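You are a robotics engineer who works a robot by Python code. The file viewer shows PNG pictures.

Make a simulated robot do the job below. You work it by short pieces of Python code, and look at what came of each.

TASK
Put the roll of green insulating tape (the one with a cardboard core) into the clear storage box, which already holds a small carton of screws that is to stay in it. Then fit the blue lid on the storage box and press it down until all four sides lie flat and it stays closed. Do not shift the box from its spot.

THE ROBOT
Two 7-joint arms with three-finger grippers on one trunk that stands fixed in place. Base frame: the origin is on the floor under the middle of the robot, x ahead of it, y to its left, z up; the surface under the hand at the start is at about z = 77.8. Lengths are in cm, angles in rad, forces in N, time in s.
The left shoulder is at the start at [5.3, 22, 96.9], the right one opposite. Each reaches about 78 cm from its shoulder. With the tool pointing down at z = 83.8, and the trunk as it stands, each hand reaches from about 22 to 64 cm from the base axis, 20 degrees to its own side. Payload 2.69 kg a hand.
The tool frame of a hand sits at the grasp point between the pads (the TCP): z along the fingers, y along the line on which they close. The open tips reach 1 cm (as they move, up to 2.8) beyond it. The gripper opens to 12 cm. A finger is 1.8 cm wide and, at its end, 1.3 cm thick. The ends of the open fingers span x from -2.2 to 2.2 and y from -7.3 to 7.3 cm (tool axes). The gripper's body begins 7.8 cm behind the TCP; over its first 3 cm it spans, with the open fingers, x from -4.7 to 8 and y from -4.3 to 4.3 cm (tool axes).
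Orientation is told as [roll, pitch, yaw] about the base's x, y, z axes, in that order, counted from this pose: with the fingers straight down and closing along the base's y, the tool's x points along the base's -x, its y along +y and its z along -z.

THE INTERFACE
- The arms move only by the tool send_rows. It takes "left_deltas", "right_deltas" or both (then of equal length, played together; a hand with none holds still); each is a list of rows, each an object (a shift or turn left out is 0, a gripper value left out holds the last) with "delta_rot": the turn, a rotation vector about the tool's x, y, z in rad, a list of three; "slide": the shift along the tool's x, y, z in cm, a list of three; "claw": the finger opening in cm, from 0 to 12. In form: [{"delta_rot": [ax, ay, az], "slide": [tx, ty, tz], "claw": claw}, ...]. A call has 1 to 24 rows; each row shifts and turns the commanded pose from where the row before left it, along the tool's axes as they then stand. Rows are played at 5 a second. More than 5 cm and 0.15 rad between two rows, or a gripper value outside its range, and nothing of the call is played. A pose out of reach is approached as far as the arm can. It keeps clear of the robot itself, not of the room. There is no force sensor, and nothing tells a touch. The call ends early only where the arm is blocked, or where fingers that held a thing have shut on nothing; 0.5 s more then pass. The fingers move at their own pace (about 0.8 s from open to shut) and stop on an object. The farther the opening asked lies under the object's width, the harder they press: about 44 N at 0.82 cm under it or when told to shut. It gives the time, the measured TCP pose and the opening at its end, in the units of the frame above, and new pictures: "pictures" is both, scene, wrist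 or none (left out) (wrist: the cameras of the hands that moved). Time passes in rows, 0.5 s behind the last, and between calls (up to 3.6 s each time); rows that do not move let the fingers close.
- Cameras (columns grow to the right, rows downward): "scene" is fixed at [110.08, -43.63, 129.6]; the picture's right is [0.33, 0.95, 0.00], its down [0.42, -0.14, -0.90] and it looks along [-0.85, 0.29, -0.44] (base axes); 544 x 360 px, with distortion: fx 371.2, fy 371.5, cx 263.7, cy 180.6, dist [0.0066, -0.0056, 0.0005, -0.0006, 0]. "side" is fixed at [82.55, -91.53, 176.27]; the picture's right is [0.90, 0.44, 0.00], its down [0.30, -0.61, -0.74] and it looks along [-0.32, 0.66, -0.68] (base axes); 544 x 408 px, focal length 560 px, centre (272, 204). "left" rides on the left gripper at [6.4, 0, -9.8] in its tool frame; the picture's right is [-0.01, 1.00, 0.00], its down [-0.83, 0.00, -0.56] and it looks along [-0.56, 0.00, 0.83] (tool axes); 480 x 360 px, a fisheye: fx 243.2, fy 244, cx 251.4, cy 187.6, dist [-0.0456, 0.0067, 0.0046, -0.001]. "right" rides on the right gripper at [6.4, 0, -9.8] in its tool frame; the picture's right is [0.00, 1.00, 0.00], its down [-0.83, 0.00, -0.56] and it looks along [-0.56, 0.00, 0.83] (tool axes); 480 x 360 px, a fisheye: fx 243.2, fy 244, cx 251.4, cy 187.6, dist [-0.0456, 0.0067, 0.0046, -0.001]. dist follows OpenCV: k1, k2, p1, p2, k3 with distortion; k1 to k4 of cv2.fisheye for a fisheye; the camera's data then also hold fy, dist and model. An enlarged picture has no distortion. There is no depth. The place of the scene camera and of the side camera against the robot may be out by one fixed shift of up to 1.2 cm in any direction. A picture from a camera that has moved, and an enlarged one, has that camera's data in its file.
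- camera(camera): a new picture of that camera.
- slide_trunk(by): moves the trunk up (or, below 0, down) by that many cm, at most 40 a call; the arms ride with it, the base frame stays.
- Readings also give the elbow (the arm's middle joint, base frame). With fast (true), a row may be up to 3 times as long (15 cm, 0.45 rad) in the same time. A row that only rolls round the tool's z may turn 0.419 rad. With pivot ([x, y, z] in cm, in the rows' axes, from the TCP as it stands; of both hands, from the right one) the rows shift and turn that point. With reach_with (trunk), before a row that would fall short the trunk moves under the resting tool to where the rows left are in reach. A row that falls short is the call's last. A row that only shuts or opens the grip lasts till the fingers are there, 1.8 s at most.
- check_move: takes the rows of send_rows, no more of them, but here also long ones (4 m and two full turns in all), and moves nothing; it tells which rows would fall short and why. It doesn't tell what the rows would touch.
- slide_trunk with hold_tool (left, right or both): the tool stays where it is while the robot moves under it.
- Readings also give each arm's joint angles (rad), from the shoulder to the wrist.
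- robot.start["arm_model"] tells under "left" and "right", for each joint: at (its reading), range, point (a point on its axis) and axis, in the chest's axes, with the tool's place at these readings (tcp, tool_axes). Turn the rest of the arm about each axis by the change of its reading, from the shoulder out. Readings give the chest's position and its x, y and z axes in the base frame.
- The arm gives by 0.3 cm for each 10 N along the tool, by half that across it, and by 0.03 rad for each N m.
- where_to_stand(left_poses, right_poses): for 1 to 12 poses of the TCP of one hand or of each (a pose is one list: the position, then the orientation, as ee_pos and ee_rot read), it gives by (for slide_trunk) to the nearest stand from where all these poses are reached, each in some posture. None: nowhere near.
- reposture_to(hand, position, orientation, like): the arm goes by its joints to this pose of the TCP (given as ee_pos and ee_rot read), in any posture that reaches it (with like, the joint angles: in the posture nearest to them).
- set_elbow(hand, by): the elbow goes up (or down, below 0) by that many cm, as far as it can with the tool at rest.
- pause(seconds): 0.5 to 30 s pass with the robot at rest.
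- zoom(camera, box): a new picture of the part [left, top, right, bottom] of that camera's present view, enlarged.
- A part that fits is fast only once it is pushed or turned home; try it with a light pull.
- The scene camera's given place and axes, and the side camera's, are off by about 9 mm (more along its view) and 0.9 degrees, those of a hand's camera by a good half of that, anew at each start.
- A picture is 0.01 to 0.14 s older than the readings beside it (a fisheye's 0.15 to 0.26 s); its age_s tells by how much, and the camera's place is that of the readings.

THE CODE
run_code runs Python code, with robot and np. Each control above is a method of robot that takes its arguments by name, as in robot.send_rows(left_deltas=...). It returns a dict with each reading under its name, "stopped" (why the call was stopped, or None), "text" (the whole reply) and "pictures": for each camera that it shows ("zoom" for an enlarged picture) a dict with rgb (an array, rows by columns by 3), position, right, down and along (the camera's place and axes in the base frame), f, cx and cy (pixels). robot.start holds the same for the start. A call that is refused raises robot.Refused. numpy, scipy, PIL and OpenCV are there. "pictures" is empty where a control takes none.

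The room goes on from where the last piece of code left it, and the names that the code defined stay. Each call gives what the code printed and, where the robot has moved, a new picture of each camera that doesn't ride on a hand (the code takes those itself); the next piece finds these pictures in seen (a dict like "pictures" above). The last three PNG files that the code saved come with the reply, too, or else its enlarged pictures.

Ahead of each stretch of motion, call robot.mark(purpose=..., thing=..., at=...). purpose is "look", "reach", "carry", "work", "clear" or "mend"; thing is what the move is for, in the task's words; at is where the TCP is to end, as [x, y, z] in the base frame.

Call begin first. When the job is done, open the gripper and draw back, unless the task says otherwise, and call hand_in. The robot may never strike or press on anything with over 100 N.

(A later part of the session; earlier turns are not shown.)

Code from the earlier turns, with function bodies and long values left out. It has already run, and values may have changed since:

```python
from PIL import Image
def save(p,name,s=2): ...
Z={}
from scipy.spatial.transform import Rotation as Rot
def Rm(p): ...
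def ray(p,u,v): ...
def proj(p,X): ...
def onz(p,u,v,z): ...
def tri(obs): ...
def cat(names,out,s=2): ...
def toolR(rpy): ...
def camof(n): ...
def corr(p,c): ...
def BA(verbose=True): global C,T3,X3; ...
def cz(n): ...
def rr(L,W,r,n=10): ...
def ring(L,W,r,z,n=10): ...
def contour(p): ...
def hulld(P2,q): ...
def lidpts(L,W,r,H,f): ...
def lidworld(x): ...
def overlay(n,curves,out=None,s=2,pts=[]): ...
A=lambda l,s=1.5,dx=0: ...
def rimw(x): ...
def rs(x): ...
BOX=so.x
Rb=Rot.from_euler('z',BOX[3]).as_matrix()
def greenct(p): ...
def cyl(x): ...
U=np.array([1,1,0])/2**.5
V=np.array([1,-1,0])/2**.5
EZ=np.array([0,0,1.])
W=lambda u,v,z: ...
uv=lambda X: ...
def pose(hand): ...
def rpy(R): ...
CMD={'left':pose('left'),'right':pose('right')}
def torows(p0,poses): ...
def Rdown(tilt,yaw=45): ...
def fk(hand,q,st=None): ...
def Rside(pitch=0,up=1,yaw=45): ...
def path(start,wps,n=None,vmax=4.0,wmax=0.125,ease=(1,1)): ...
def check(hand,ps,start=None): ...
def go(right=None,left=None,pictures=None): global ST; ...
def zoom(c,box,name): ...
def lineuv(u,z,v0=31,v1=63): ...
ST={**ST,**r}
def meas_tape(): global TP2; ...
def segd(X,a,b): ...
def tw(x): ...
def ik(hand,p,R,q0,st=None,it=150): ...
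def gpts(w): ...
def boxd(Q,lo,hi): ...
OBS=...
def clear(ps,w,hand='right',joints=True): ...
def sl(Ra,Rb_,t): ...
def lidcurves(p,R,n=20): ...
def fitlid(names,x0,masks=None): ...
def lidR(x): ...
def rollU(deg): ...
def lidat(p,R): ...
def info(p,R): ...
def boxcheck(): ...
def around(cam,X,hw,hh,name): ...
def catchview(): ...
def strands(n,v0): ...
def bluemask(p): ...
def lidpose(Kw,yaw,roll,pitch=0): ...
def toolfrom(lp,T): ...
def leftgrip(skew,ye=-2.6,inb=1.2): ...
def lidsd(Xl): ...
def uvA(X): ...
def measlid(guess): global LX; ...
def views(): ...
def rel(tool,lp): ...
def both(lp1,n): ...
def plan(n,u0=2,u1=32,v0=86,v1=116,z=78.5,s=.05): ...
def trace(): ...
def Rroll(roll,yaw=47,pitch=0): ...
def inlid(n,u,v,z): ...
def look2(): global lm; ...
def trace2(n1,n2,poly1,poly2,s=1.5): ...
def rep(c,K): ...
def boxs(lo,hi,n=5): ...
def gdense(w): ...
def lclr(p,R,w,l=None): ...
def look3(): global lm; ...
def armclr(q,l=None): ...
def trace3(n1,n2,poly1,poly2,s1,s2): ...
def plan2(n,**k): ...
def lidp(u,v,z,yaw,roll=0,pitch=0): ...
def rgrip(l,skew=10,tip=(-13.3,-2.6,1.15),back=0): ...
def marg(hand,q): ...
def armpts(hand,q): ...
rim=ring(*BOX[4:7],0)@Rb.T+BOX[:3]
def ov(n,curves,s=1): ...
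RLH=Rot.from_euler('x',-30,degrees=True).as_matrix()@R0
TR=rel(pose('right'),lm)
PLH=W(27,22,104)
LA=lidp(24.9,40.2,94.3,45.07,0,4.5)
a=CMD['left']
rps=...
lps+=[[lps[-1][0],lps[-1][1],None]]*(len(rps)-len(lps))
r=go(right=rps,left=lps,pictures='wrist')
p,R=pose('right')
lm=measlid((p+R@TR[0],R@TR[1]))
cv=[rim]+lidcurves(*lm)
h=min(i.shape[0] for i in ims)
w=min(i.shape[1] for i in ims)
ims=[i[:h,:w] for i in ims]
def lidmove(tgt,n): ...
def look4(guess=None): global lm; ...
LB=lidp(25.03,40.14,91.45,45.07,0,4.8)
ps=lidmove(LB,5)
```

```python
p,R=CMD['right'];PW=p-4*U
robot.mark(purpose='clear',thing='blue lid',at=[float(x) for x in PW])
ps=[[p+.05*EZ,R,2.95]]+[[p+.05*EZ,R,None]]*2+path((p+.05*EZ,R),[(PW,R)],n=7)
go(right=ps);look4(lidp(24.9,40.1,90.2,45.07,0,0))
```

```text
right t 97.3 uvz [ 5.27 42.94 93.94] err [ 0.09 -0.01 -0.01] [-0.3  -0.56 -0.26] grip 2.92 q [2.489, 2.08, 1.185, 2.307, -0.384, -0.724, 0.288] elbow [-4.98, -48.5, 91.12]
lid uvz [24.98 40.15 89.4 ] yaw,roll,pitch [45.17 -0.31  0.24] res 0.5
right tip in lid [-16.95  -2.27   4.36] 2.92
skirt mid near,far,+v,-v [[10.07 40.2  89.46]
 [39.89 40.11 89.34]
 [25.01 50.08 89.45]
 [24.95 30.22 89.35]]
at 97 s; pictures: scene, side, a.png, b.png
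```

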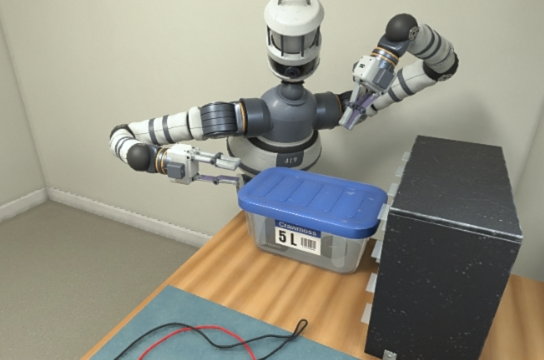

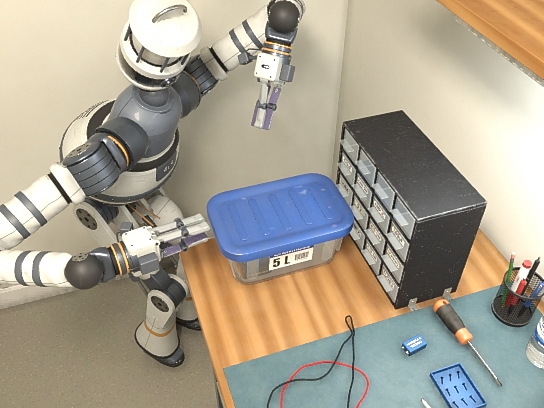

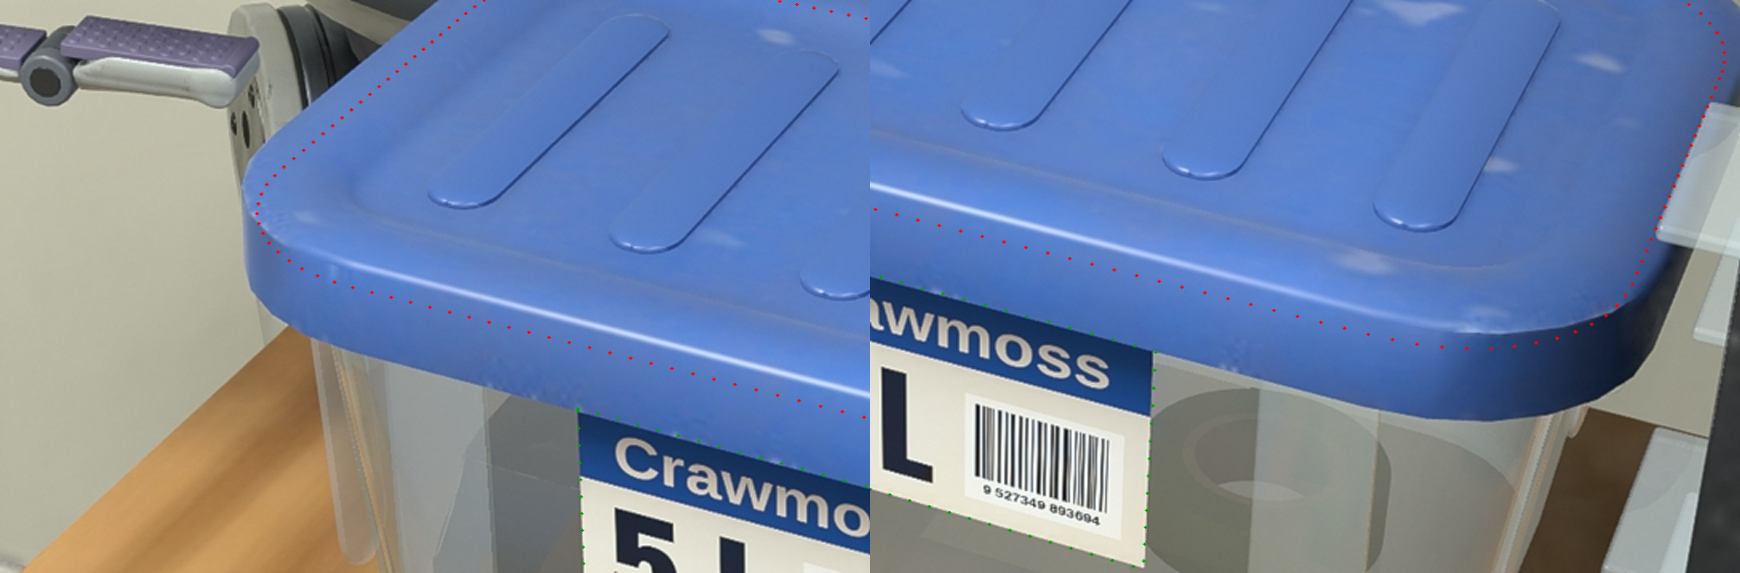

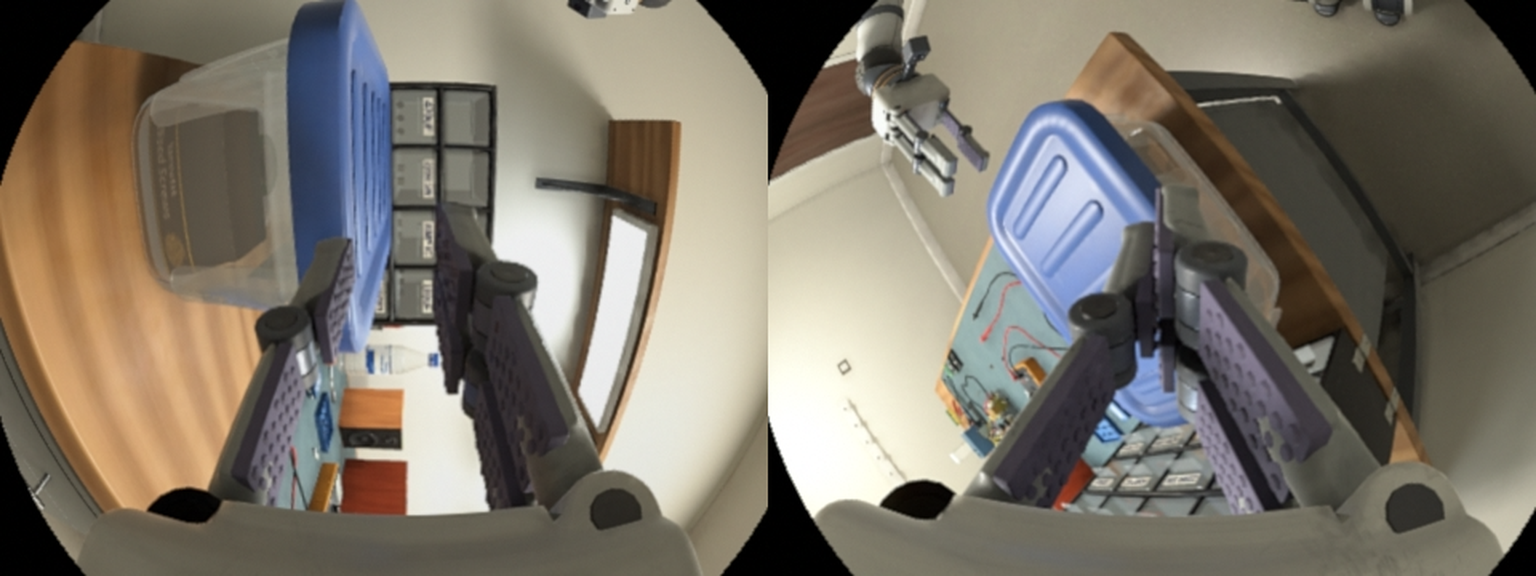

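```python
L0=lm
def refs(tag):
    zoom('scene',[232,180,292,220],'sc_n'+tag);zoom('scene',[330,205,390,245],'sc_f'+tag);zoom('scene',[250,155,310,195],'sc_nb'+tag);zoom('scene',[335,170,395,210],'sc_fb'+tag)
refs('0');zoom('right',[140,0,260,120],'r_n0')
zoom('scene',[240,215,375,285],'sc_base');zoom('right',[70,30,200,200],'r_base')
bs=[ring(22,12.3,2.5,77.8-BOX[2])@Rb.T+BOX[:3]]
Image.fromarray(ov('sc_base',bs,2.5)).save('a.png');Image.fromarray(np.hstack([ov('r_base',bs,1.6)[:760],ov('r_n0',[rim],1.6)[:760]])).save('b.png')
def Rlean(lean,az,yaw):
    # wrist leans toward azimuth az
    ax=np.array([-np.sin(np.radians(az)),np.cos(np.radians(az)),0]);return Rot.from_rotvec(np.radians(lean)*ax).as_matrix()@Rdown(0,yaw)
q1=np.array(ST['left_joint angles'])
for nm,(x,y) in dict(c=(0,0),near=(-9.5,0),far=(9.5,0),mv=(0,5),pv=(0,-5)).items():
    X=BOX[:3]+Rb@np.array([x,y,0]);X[2]=91.5
    for lean in(0,5,10,15,20,25,30):
        R_=Rlean(lean,140,-20);q,e=ik('left',X-2.6*R_[:,2],R_,q1)
        if e<.05 and q[3]>.45:print(nm,lean,q,'cab',round(boxd(uvA(gdense(0)@R_.T+X-2.6*R_[:,2]),*OBS['cab']),1));break
```

```text
c 0 [ 2.53 -0.39  1.38  0.52 -1.01 -1.79  0.57] cab 11.7
near 5 [ 2.61 -0.39  1.49  0.84 -1.02 -1.63  0.9 ] cab 21.2
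far 5 [ 2.49 -0.19  1.37  0.58 -1.1  -1.71  0.43] cab 2.2
mv 0 [ 2.6  -0.1   1.42  1.08 -0.98 -1.66  0.82] cab 11.7
pv 15 [ 2.54 -0.27  1.4   0.78 -1.1  -1.47  0.7 ] cab 11.9
at 97 s; pictures: a.png, b.png
```

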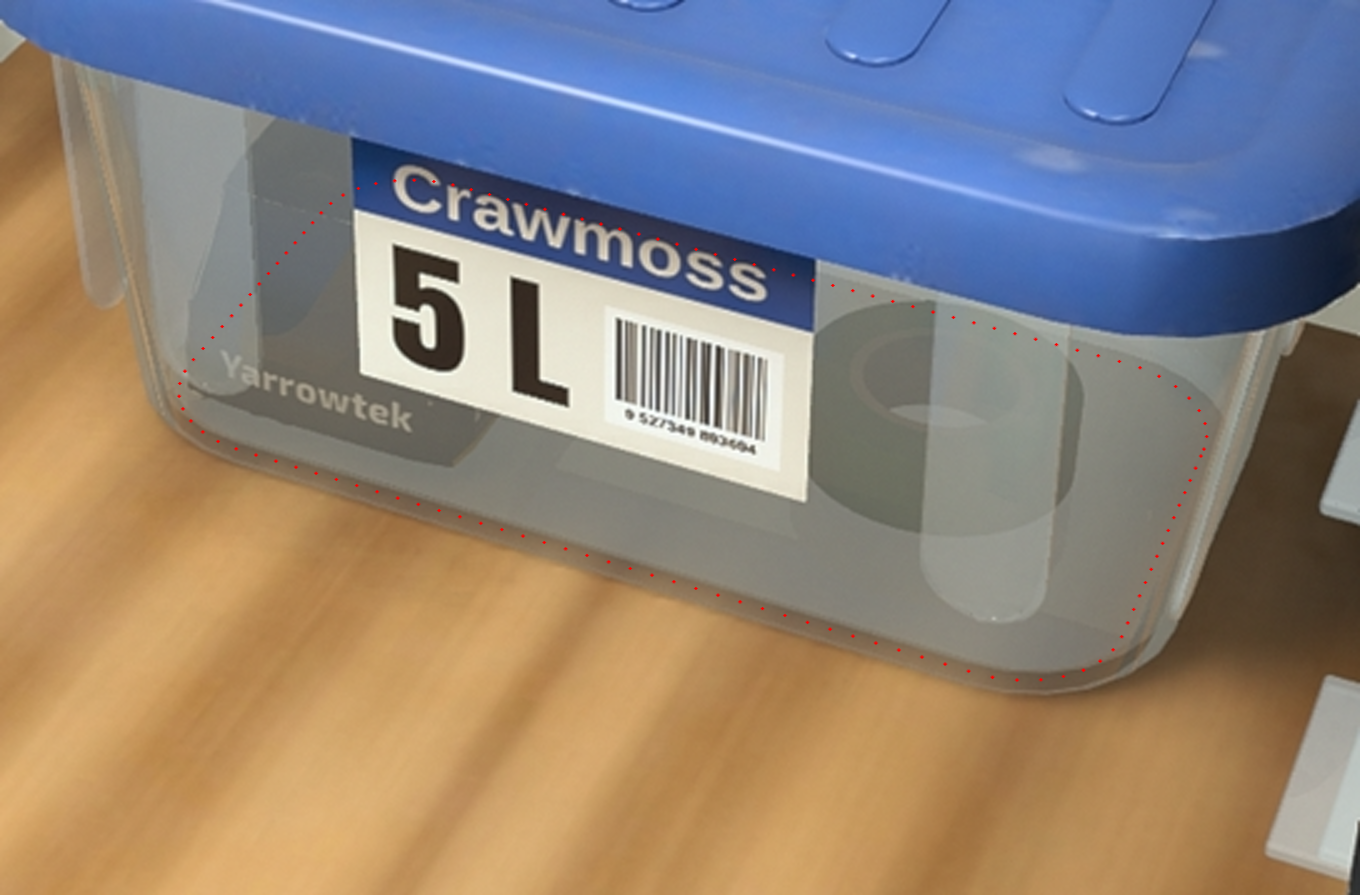

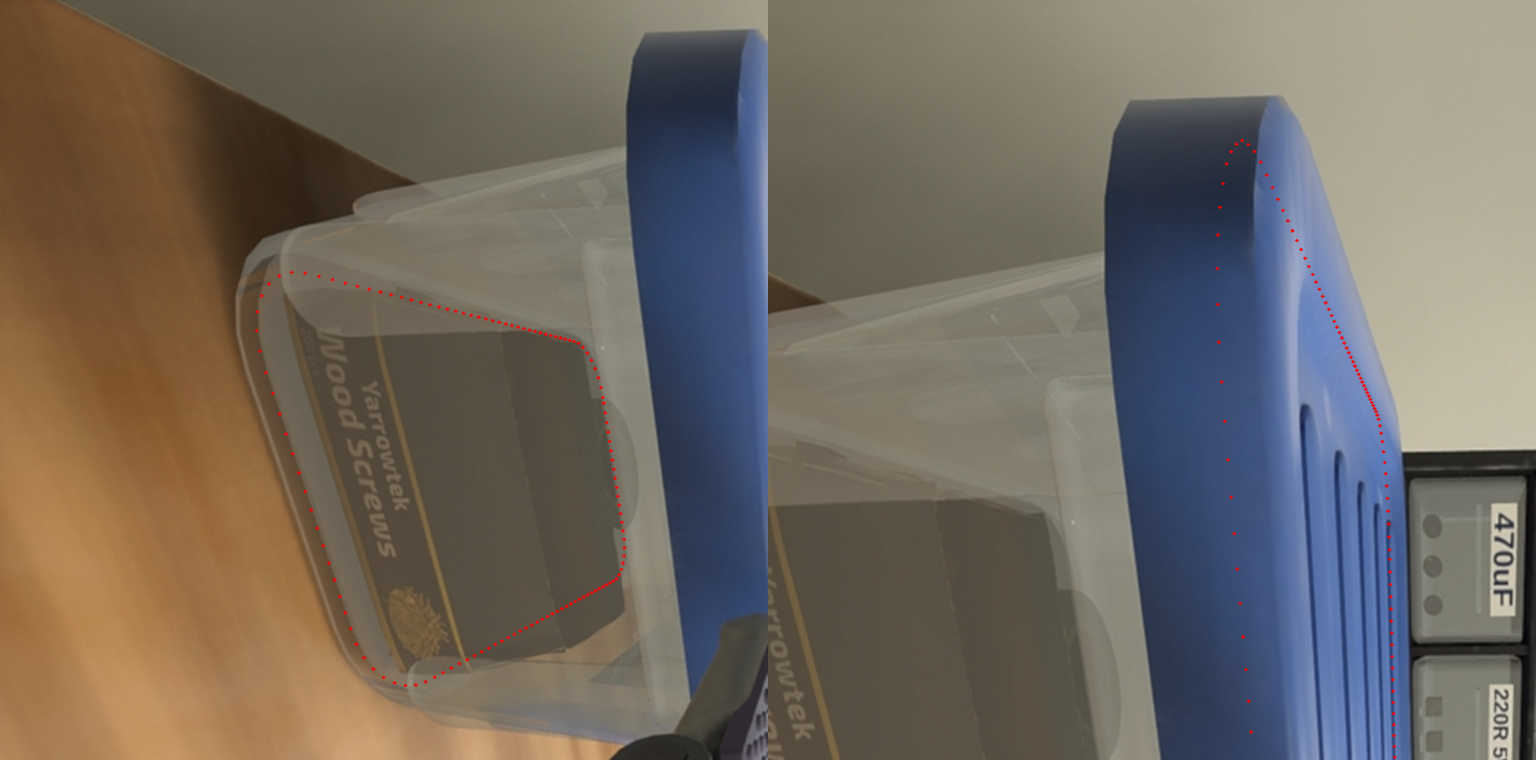

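```python
RP=Rlean(12,135,45)
def pp(x,y,z):
    X=BOX[:3]+Rb@np.array([x,y-0.4,0]);X[2]=z;return X
def trygo(**k):
    try:return go(**k)
    except RuntimeError as e:
        for h in('left','right'):
            if k.get(h):CMD[h]=pose(h)
ps=path(CMD['left'],[(pp(0,2,98),RP),(pp(0,0,95.0),RP)],n=10,vmax=3)
ps2=path((ps[-1][0],RP),[(pp(0,-.12,92.85),RP)],n=6,ease=(0,1))
check('left',ps+ps2)
robot.mark(purpose='reach',thing='blue lid',at=[float(x) for x in ps[-1][0]]);go(left=ps)
robot.mark(purpose='work',thing='blue lid',at=[float(x) for x in pp(0,0,94.1)]);trygo(left=ps2)
refs('1');zoom('right',[140,0,260,120],'r_n1');lm=measlid(lm)
def shift(a,b):
    from scipy.ndimage import gaussian_filter
    out=[]
    for n in('sc_n','sc_f','sc_nb','sc_fb'):
        m=[]
        for t in(a,b):
            im=np.asarray(Z[n+t]['rgb']).astype(float);bl=np.clip(((im[...,2]-im[...,0])/(im.sum(2)+30)-.06)/.08,0,1);m.append(bl)
        w=m[0].shape[1];c=slice(int(w*.3),int(w*.6));d=m[1][:,c].sum(0)-m[0][:,c].sum(0);out.append(round(float(np.median(d)),2))
    return out
print(shift('0','1'))
cat(['r_n0','r_n1'],'a.png',1.5);cat(['sc_n0','sc_n1'],'b.png',1.5)
```

```text
16 rows; max step 2.98 0.198
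every row is in reach
Traceback (most recent call last):
  File "code93", line 12, in <module>
    robot.mark(purpose='reach',thing='blue lid',at=[float(x) for x in ps[-1][0]]);go(left=ps)
                                                                                  ~~^^^^^^^^^
  File "code15", line 25, in go
    r=robot.send_rows(**kw);ST={**ST,**r}
Refused: row 2 steps farther than a row can; nothing moved
at 97 s; pictures: scene, side
```

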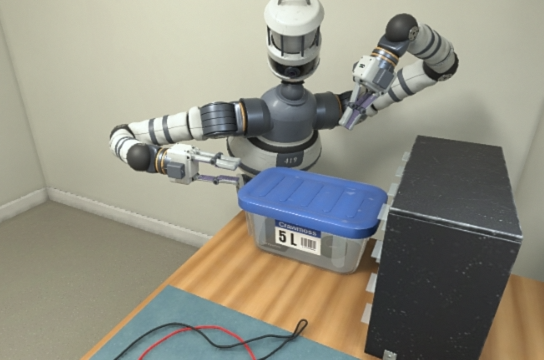

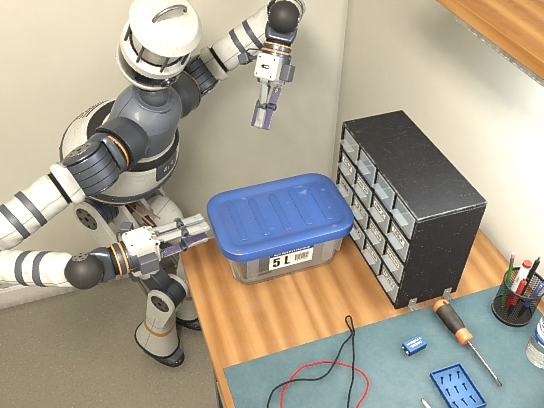

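```python
def rmix(A,B,t):return Rot.from_rotvec(t*Rot.from_matrix(B@A.T).as_rotvec()).as_matrix()@A
ps=path(CMD['left'],[(pp(0,2,98),rmix(CMD['left'][1],RP,.85)),(pp(0,0,95.0),RP)],n=11,vmax=3)
ps2=path((ps[-1][0],RP),[(pp(0,-.12,92.85),RP)],n=6,ease=(0,1))
check('left',ps+ps2)
robot.mark(purpose='reach',thing='blue lid',at=[float(x) for x in ps[-1][0]]);go(left=ps)
robot.mark(purpose='work',thing='blue lid',at=[float(x) for x in pp(0,0,94.1)]);trygo(left=ps2)
refs('1');zoom('right',[140,0,260,120],'r_n1');lm=measlid(lm)
def shift(a,b):
    out=[]
    for n in('sc_n','sc_f','sc_nb','sc_fb'):
        m=[]
        for t in(a,b):
            im=np.asarray(Z[n+t]['rgb']).astype(float);bl=np.clip(((im[...,2]-im[...,0])/(im.sum(2)+30)-.06)/.08,0,1);m.append(bl)
        w=m[0].shape[1];c=slice(int(w*.3),int(w*.6));d=m[1][:,c].sum(0)-m[0][:,c].sum(0);out.append(round(float(np.median(d)),2))
    return out
print(shift('0','1'))
cat(['r_n0','r_n1'],'a.png',1.5);cat(['sc_n0','sc_n1'],'b.png',1.5)
```

```text
17 rows; max step 2.81 0.106
every row is in reach
left t 99.9 uvz [24.9  40.67 95.  ] err [0.02 0.17 0.  ] [-0.06  0.18 -0.02] grip 0.0 q [2.691, -0.169, 1.243, 0.979, -0.853, -1.412, 1.843] elbow [28.2, 14.34, 113.48]
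left t 101.6 uvz [24.91 40.67 93.95] err [0.03 0.05 1.1 ] [-0.43 -0.27  0.15] grip 0.0 q [2.667, -0.15, 1.248, 1.035, -0.89, -1.37, 1.874] elbow [28.75, 15.1, 113.0]
lid uvz [24.98 40.15 89.39] yaw,roll,pitch [45.1  -0.46  0.24] res 0.76
[0.14, 0.13, -0.1, -1.83]
at 102 s; pictures: scene, side, a.png, b.png
```

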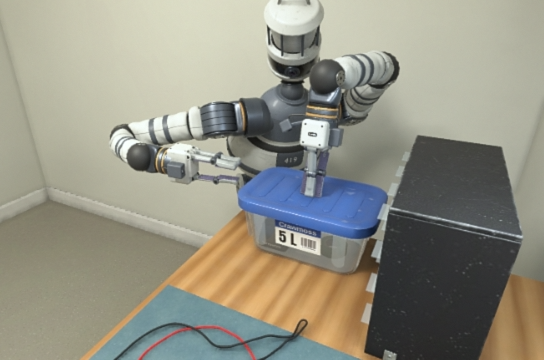

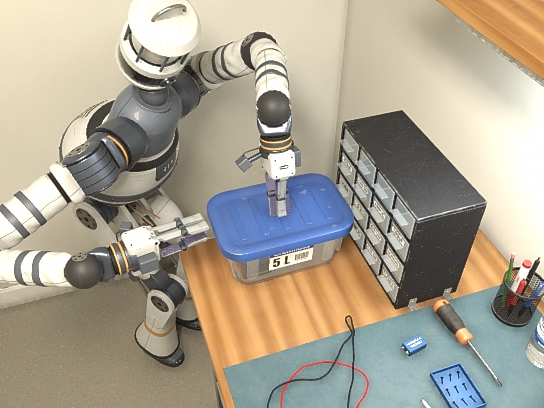

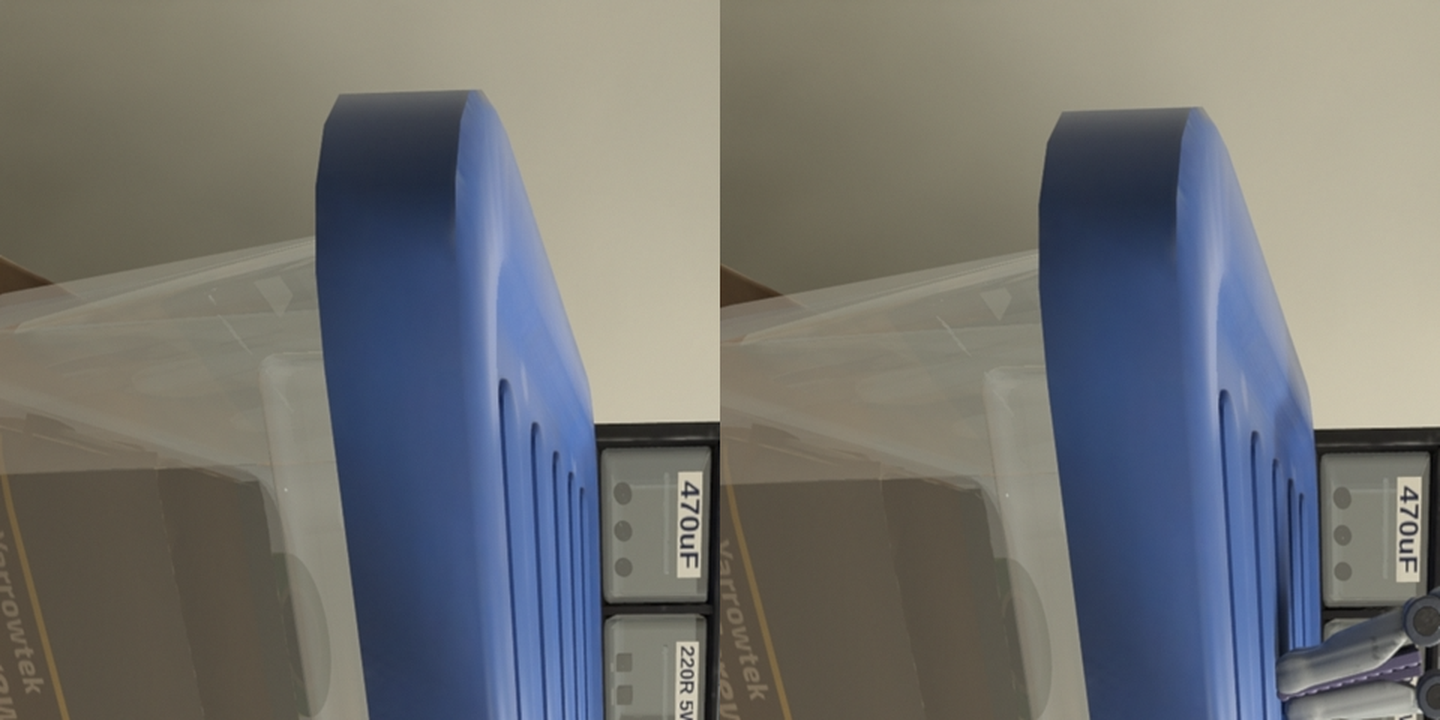

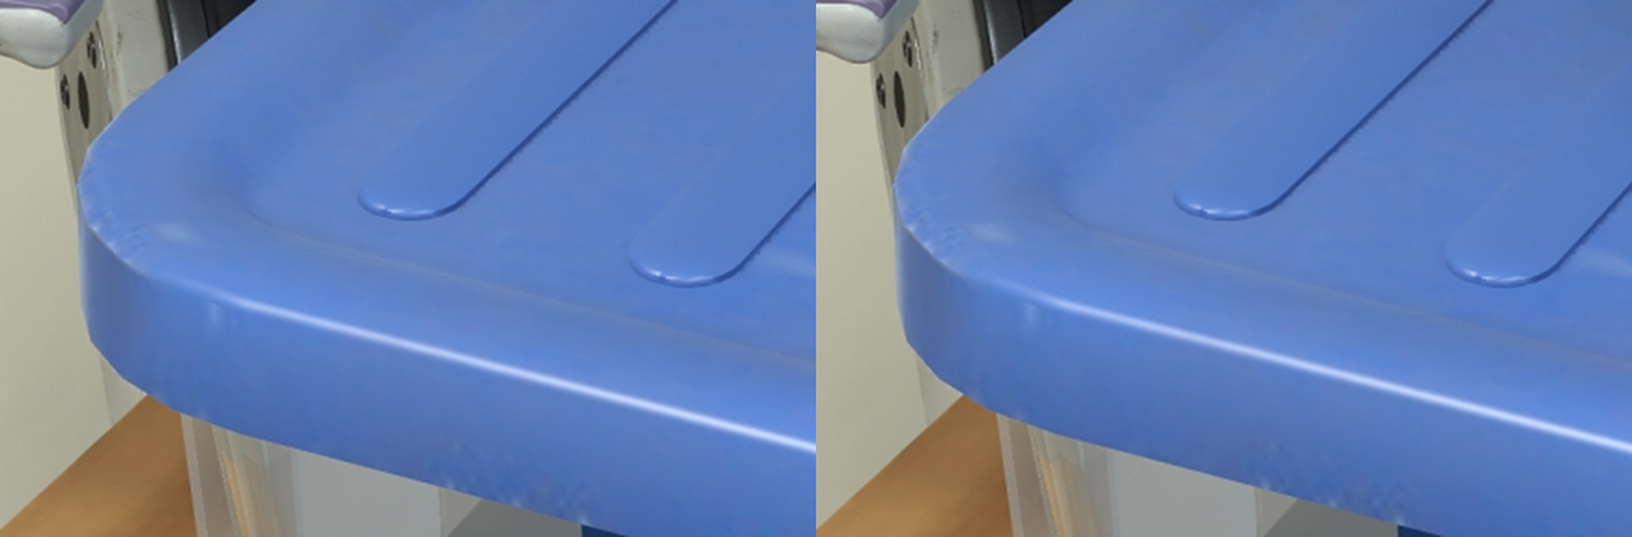

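```python
trygo(left=path(CMD['left'],[(pp(0,-.17,92.3),RP)],n=3))
refs('2');print(shift('0','2'));cat(['sc_n0','sc_n2'],'b.png',1.5);cat(['sc_f0','sc_f2'],'a.png',1.5)
q=np.array(ST['left_joint angles'])
for x,y in[(-9.5,0),(0,-4.8),(9.5,0),(0,4.8)]:
    q,e=ik('left',pp(x,y,95.6),RP,q);print(x,y,q,round(e,2),round(boxd(uvA(gdense(0)@RP.T+pp(x,y,93.9)),*OBS['cab']),1))
```

```text
left t 102.3 uvz [24.9  40.66 93.92] err [ 0.02 -0.01  1.62] [-0.59 -0.43  0.04] grip 0.0 q [2.669, -0.148, 1.246, 1.038, -0.892, -1.365, 1.876] elbow [28.85, 15.19, 113.0]
[0.24, 0.21, -0.15, -1.72]
-9.5 0 [ 2.76 -0.33  1.32  0.97 -0.83 -1.41  2.02] 0.0 21.4
0 -4.8 [ 2.48 -0.39  1.57  0.49 -1.25 -1.63  1.71] 0.84 11.9
9.5 0 [ 2.46 -0.08  1.56  0.76 -1.26 -1.63  1.66] 0.0 2.4
0 4.8 [ 2.53  0.04  1.6   1.31 -1.2  -1.56  2.1 ] 0.01 11.9
at 102 s; pictures: scene, side, b.png, a.png
```

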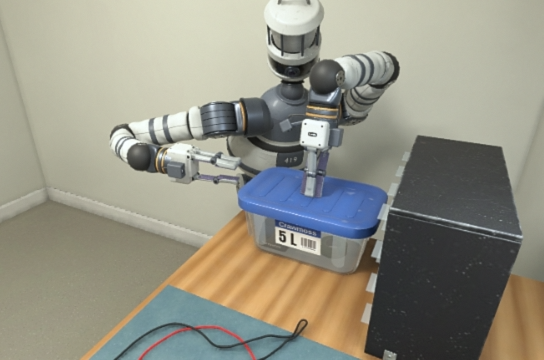

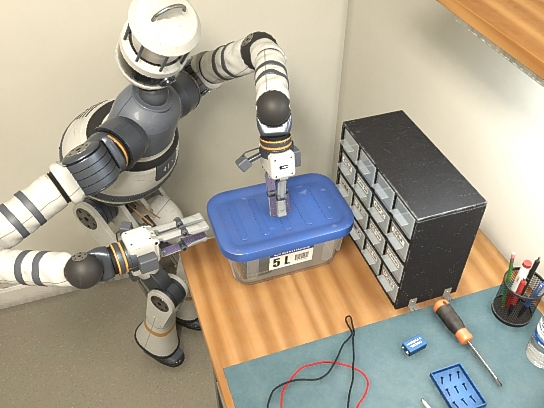

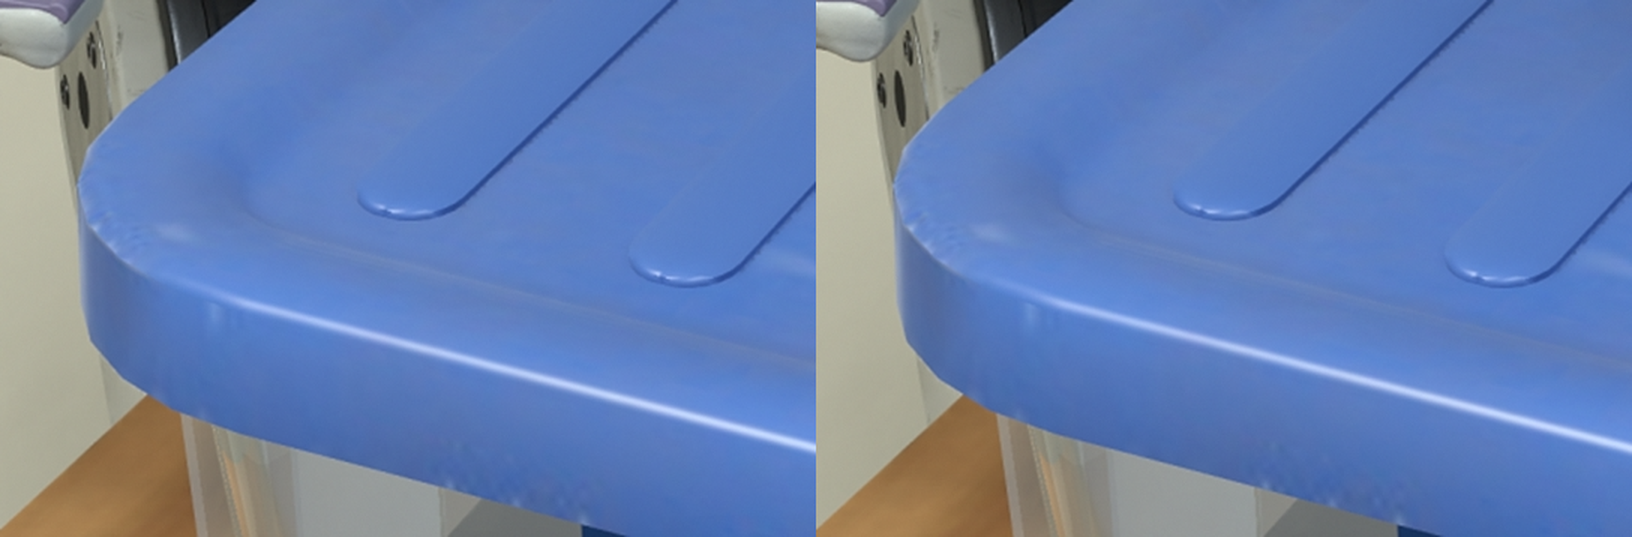

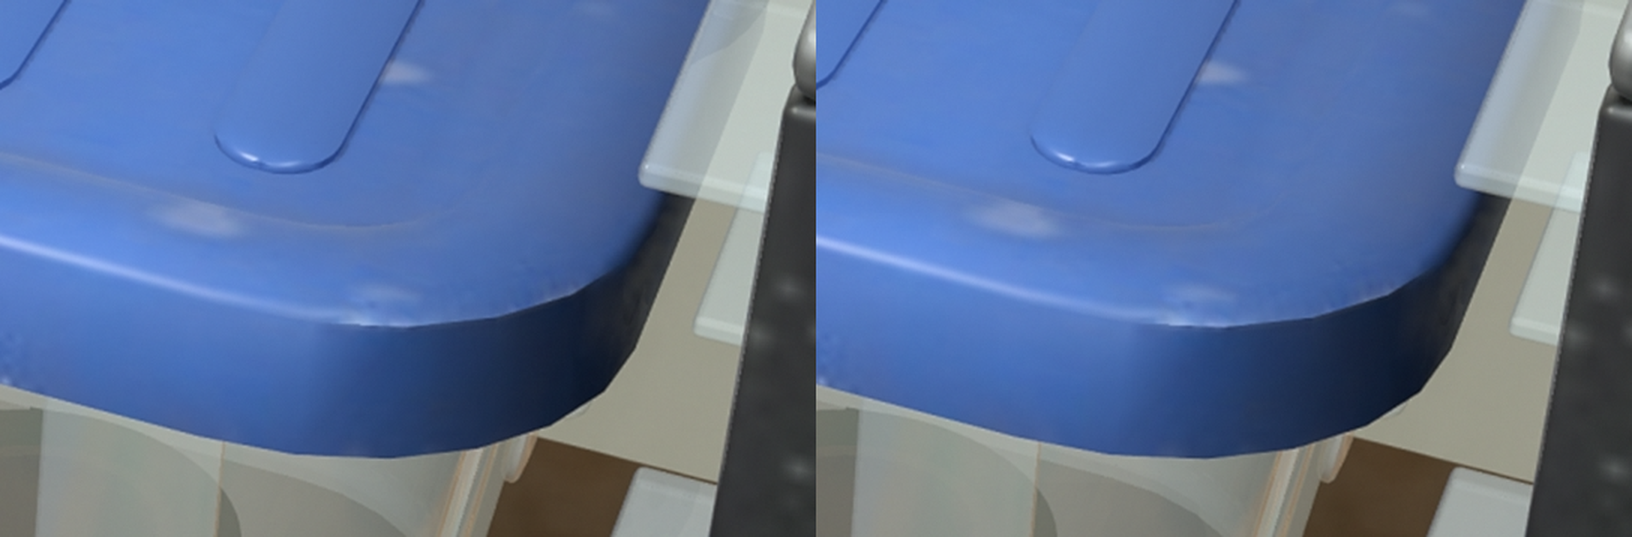

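```python
def hop(start,x,y,R_,n):
    a=start[0].copy();b=pp(x,y,95.0);m=(a+b)/2;m[2]=96.2
    return path(start,[(m,rmix(start[1],R_,.5)),(b,R_)],n=n)
def pressrows(x,y,R_,zc=92.6):
    return [[pp(x,y-.12*max(0,(94-z)/1.4),z),R_,None] for z in(94.35,93.75,93.15,zc+.1,zc,zc,zc,93.3,94.3,95.0)]
go(left=[[pp(0,-.08,93.2),RP,None],[pp(0,0,94.3),RP,None],[pp(0,0,95.1),RP,None]])
RP2=Rlean(18,135,45)
ps=hop(CMD['left'],-9.3,0,RP,5)+pressrows(-9.3,0,RP)
ps2=hop(ps[-1],0,-4.4,RP2,6)+pressrows(0,-4.4,RP2)
check('left',ps+ps2[:9])
robot.mark(purpose='work',thing='blue lid',at=[float(x) for x in pp(-9.3,0,94)]);go(left=ps)
refs('3');print(shift('0','3'))
robot.mark(purpose='work',thing='blue lid',at=[float(x) for x in pp(0,-4.4,94)]);check('left',ps2);go(left=ps2)
refs('3');print(shift('0','3'));look4()
```

```text
left t 103.6 uvz [24.83 40.51 95.2 ] err [-0.05  0.01  0.1 ] [-0.23  0.18  0.03] grip 0.0 q [2.688, -0.166, 1.25, 0.99, -0.862, -1.41, 1.852] elbow [28.12, 14.4, 113.45]
24 rows; max step 3.39 0.029
every row is in reach
left t 106.9 uvz [15.56 40.68 94.99] err [-0.02  0.17 -0.01] [-0.14  0.1   0.03] grip 0.0 q [2.733, -0.314, 1.356, 0.998, -0.878, -1.414, 2.042] elbow [26.32, 10.3, 113.82]
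[0.1, 0.0, -121.43, -0.24]
16 rows; max step 2.84 0.029
every row is in reach
left t 110.6 uvz [24.96 45.13 95.01] err [0.08 0.23 0.01] [-0.36  0.13  0.21] grip 0.0 q [2.616, -0.258, 1.283, 0.799, -0.941, -1.363, 1.803] elbow [28.69, 11.96, 111.39]
[0.24, 0.08, -0.2, -2.71]
lid uvz [24.99 40.15 89.38] yaw,roll,pitch [45.11 -0.45  0.23] res 0.82
right tip in lid [-16.97  -2.31   4.39] 2.92
skirt mid near,far,+v,-v [[10.08 40.18 89.44]
 [39.9  40.12 89.32]
 [25.   50.08 89.46]
 [24.97 30.22 89.3 ]]
at 111 s; pictures: scene, side, a.png, b.png
```

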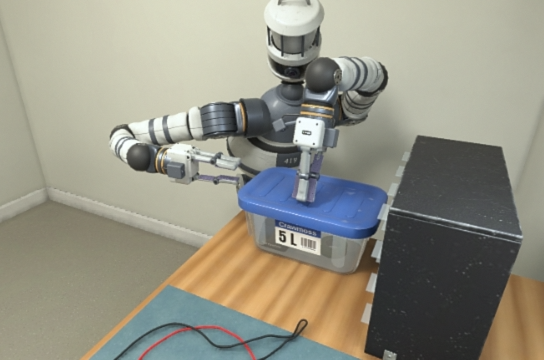

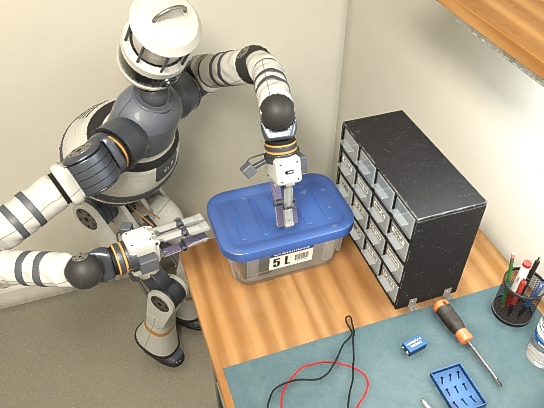

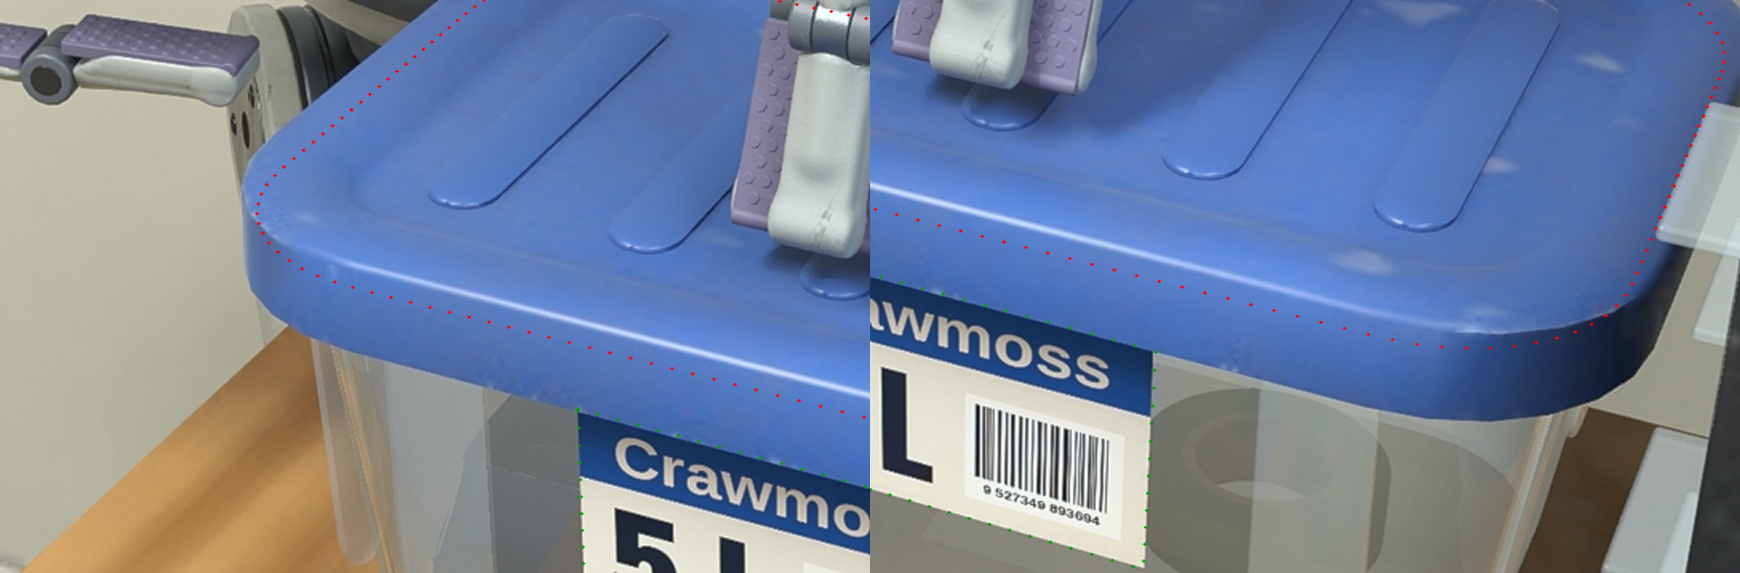

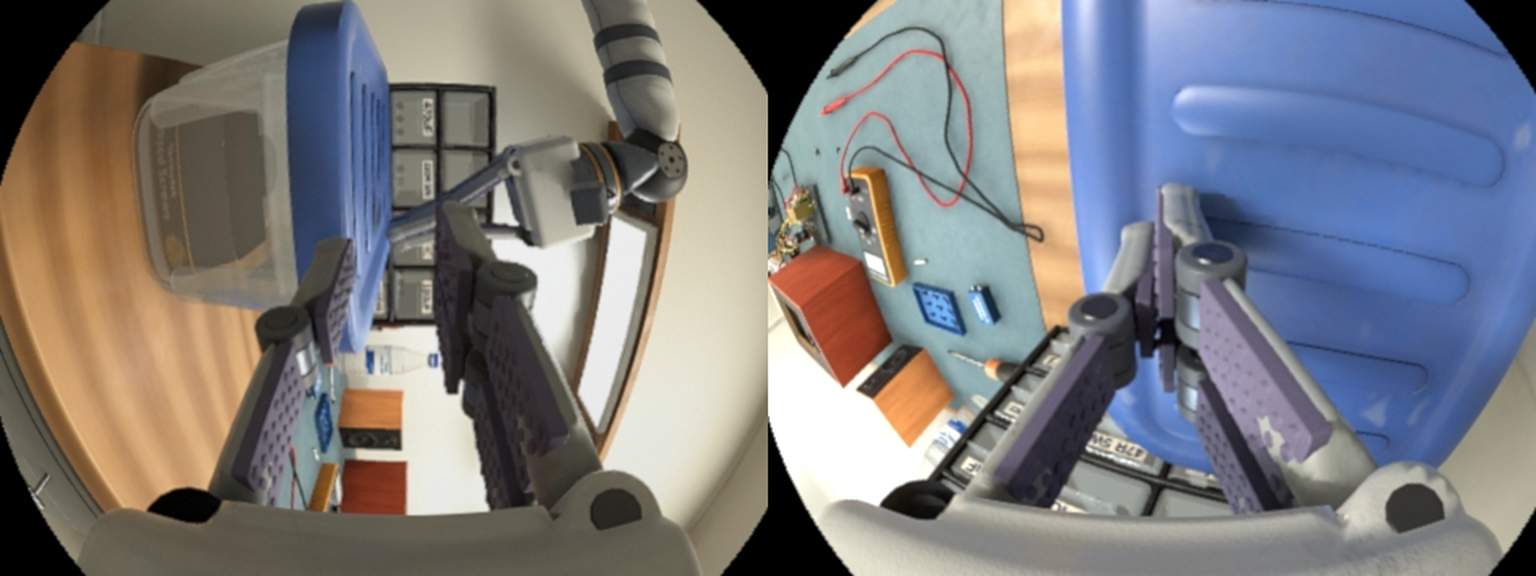

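```python
around('left',W(11,99,78.5),45,45,'l_pr');zoom('left',[0,0,200,200],'l_mat')
ps=hop(CMD['left'],9.2,0,RP,6)+pressrows(9.2,0,RP)
ps2=hop(ps[-1],0,4.8,RP,6)+pressrows(0,4.8,RP)[:-1]
PLE=W(22,25,103);RLE=Rlean(18,135,45)
ps2+=path(ps2[-1],[(pp(0,5.6,97),RP),(PLE,RLE)],n=8)
check('left',ps)
robot.mark(purpose='work',thing='blue lid',at=[float(x) for x in pp(9.2,0,94)]);go(left=ps)
RT=Rside(0,1,75);cp=lm[0]+lm[1]@np.array([-14.25,-7.46,0]);print(uv(cp))
PT=cp+(0.7-2.83)*RT[:,2]+(2.1-.6)*EZ
r2=path(CMD['right'],[(PT-3.2*RT[:,2]+.3*EZ,Rside(0,1,72)),(PT-1.8*RT[:,2],RT)],n=8);r2[0][2]=4.2
r2=[[*CMD['right'],None]]*(len(ps2)-len(r2))+r2
print([round(lclr(b[0],b[1],3,lm),1) for b in r2[-8:]])
check('left',ps2);check('right',r2)
robot.mark(purpose='work',thing='blue lid',at=[float(x) for x in pp(0,4.8,94)]);go(left=ps2,right=r2)
refs('4');print(shift('0','4'));look4()
```

```text
16 rows; max step 2.82 0.029
every row is in reach
left t 114.2 uvz [34.15 40.57 95.  ] err [0.07 0.08 0.  ] [-0.1   0.06  0.03] grip 0.0 q [2.585, -0.086, 1.248, 0.798, -0.941, -1.501, 1.623] elbow [30.47, 16.72, 111.18]
[10.75 47.63 89.5 ]
[np.float64(2.1), np.float64(2.4), np.float64(2.7), np.float64(2.7), np.float64(2.6), np.float64(2.4), np.float64(1.5), np.float64(1.1)]
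23 rows; max step 2.9 0.031
every row is in reach
23 rows; max step 2.15 0.062
every row is in reach
right t 119.2 uvz [ 7.55 49.57 90.99] err [ 0.21 -0.03 -0.01] [-0.07 -0.52 -0.47] grip 4.22 q [2.635, 1.573, 0.77, 1.682, 0.058, -1.197, -0.225] elbow [7.98, -50.94, 96.39]
left t 119.2 uvz [ 22.11  25.01 103.1 ] err [0.11 0.01 0.1 ] [-0.52 -0.28  0.09] grip 0.0 q [2.749, 0.323, 1.751, 1.751, -1.04, -1.566, 2.342] elbow [26.37, 28.61, 115.87]
[0.07, -0.2, -0.08, 0.66]
lid uvz [24.98 40.15 89.41] yaw,roll,pitch [45.18 -0.3   0.22] res 0.57
right tip in lid [-15.    -7.99   1.48] 4.22
skirt mid near,far,+v,-v [[10.07 40.19 89.47]
 [39.89 40.1  89.35]
 [25.01 50.08 89.46]
 [24.95 30.22 89.36]]
at 119 s; pictures: scene, side, a.png, b.png
```

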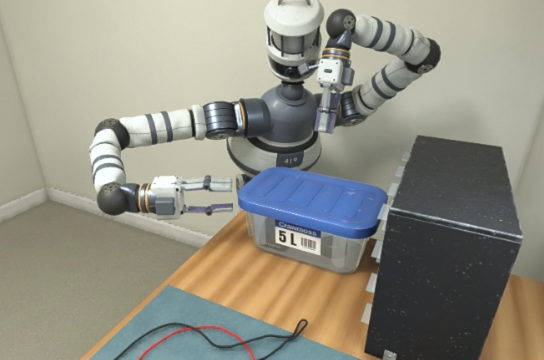

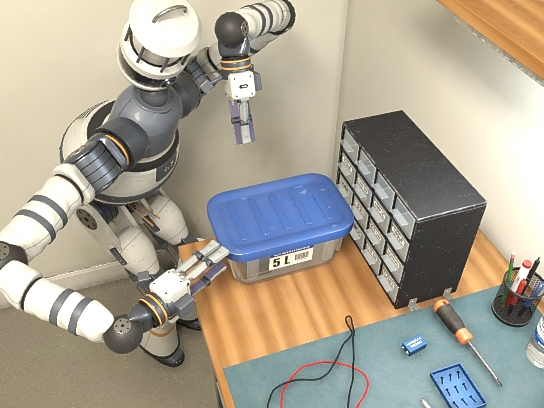

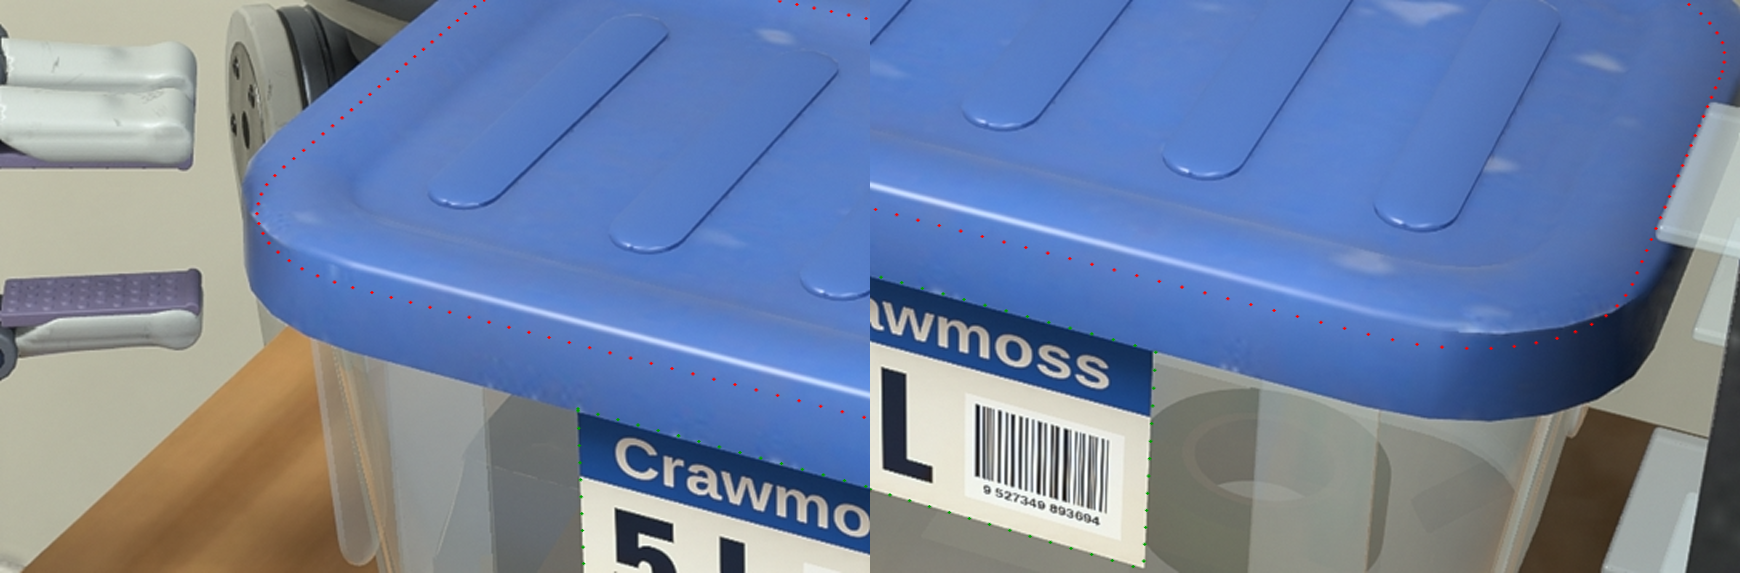

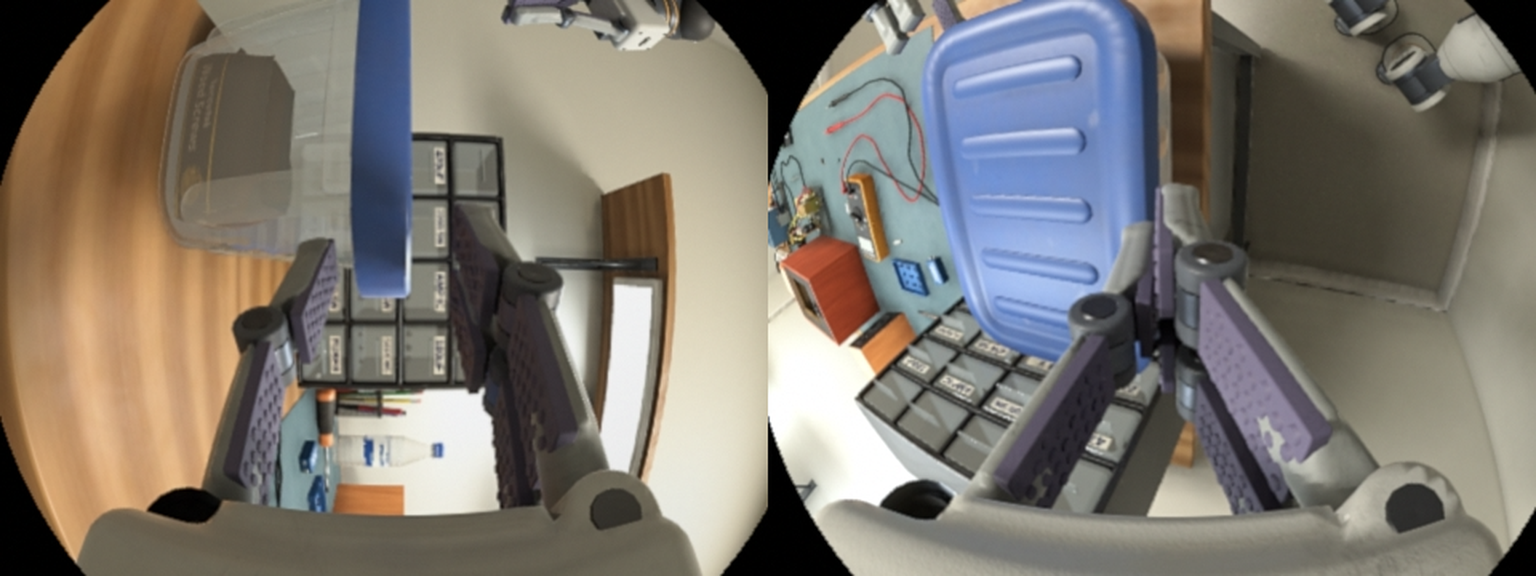

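```python
zoom('scene',[232,185,352,265],'sc_w0');zoom('right',[90,60,270,200],'r_w0')
p,R=CMD['right'];PT=p+1.7*R[:,2]
robot.mark(purpose='work',thing='blue lid',at=[float(x) for x in PT+1.0*EZ])
ps=path((p,R),[(PT,R)],n=3)+path((PT,R),[(PT+1.05*EZ,R)],n=4)
go(right=ps)
zoom('scene',[232,185,352,265],'sc_w1');zoom('right',[90,60,270,200],'r_w1');look4();cat(['sc_w0','sc_w1'],'c.png',1.6)
```

```text
right t 120.8 uvz [ 8.95 48.66 91.97] err [ 0.13 -0.09 -0.08] [-0.22 -0.42 -0.53] grip 4.22 q [2.649, 1.559, 0.782, 1.733, 0.058, -1.134, -0.199] elbow [8.33, -51.08, 96.71]
lid uvz [24.92 40.17 89.62] yaw,roll,pitch [45.02 -0.94  0.74] res 0.59
right tip in lid [-13.53  -7.13   2.05] 4.22
skirt mid near,far,+v,-v [[10.01 40.18 89.82]
 [39.83 40.17 89.43]
 [24.92 50.1  89.79]
 [24.91 30.25 89.46]]
at 121 s; pictures: scene, side, a.png, b.png, c.png
```

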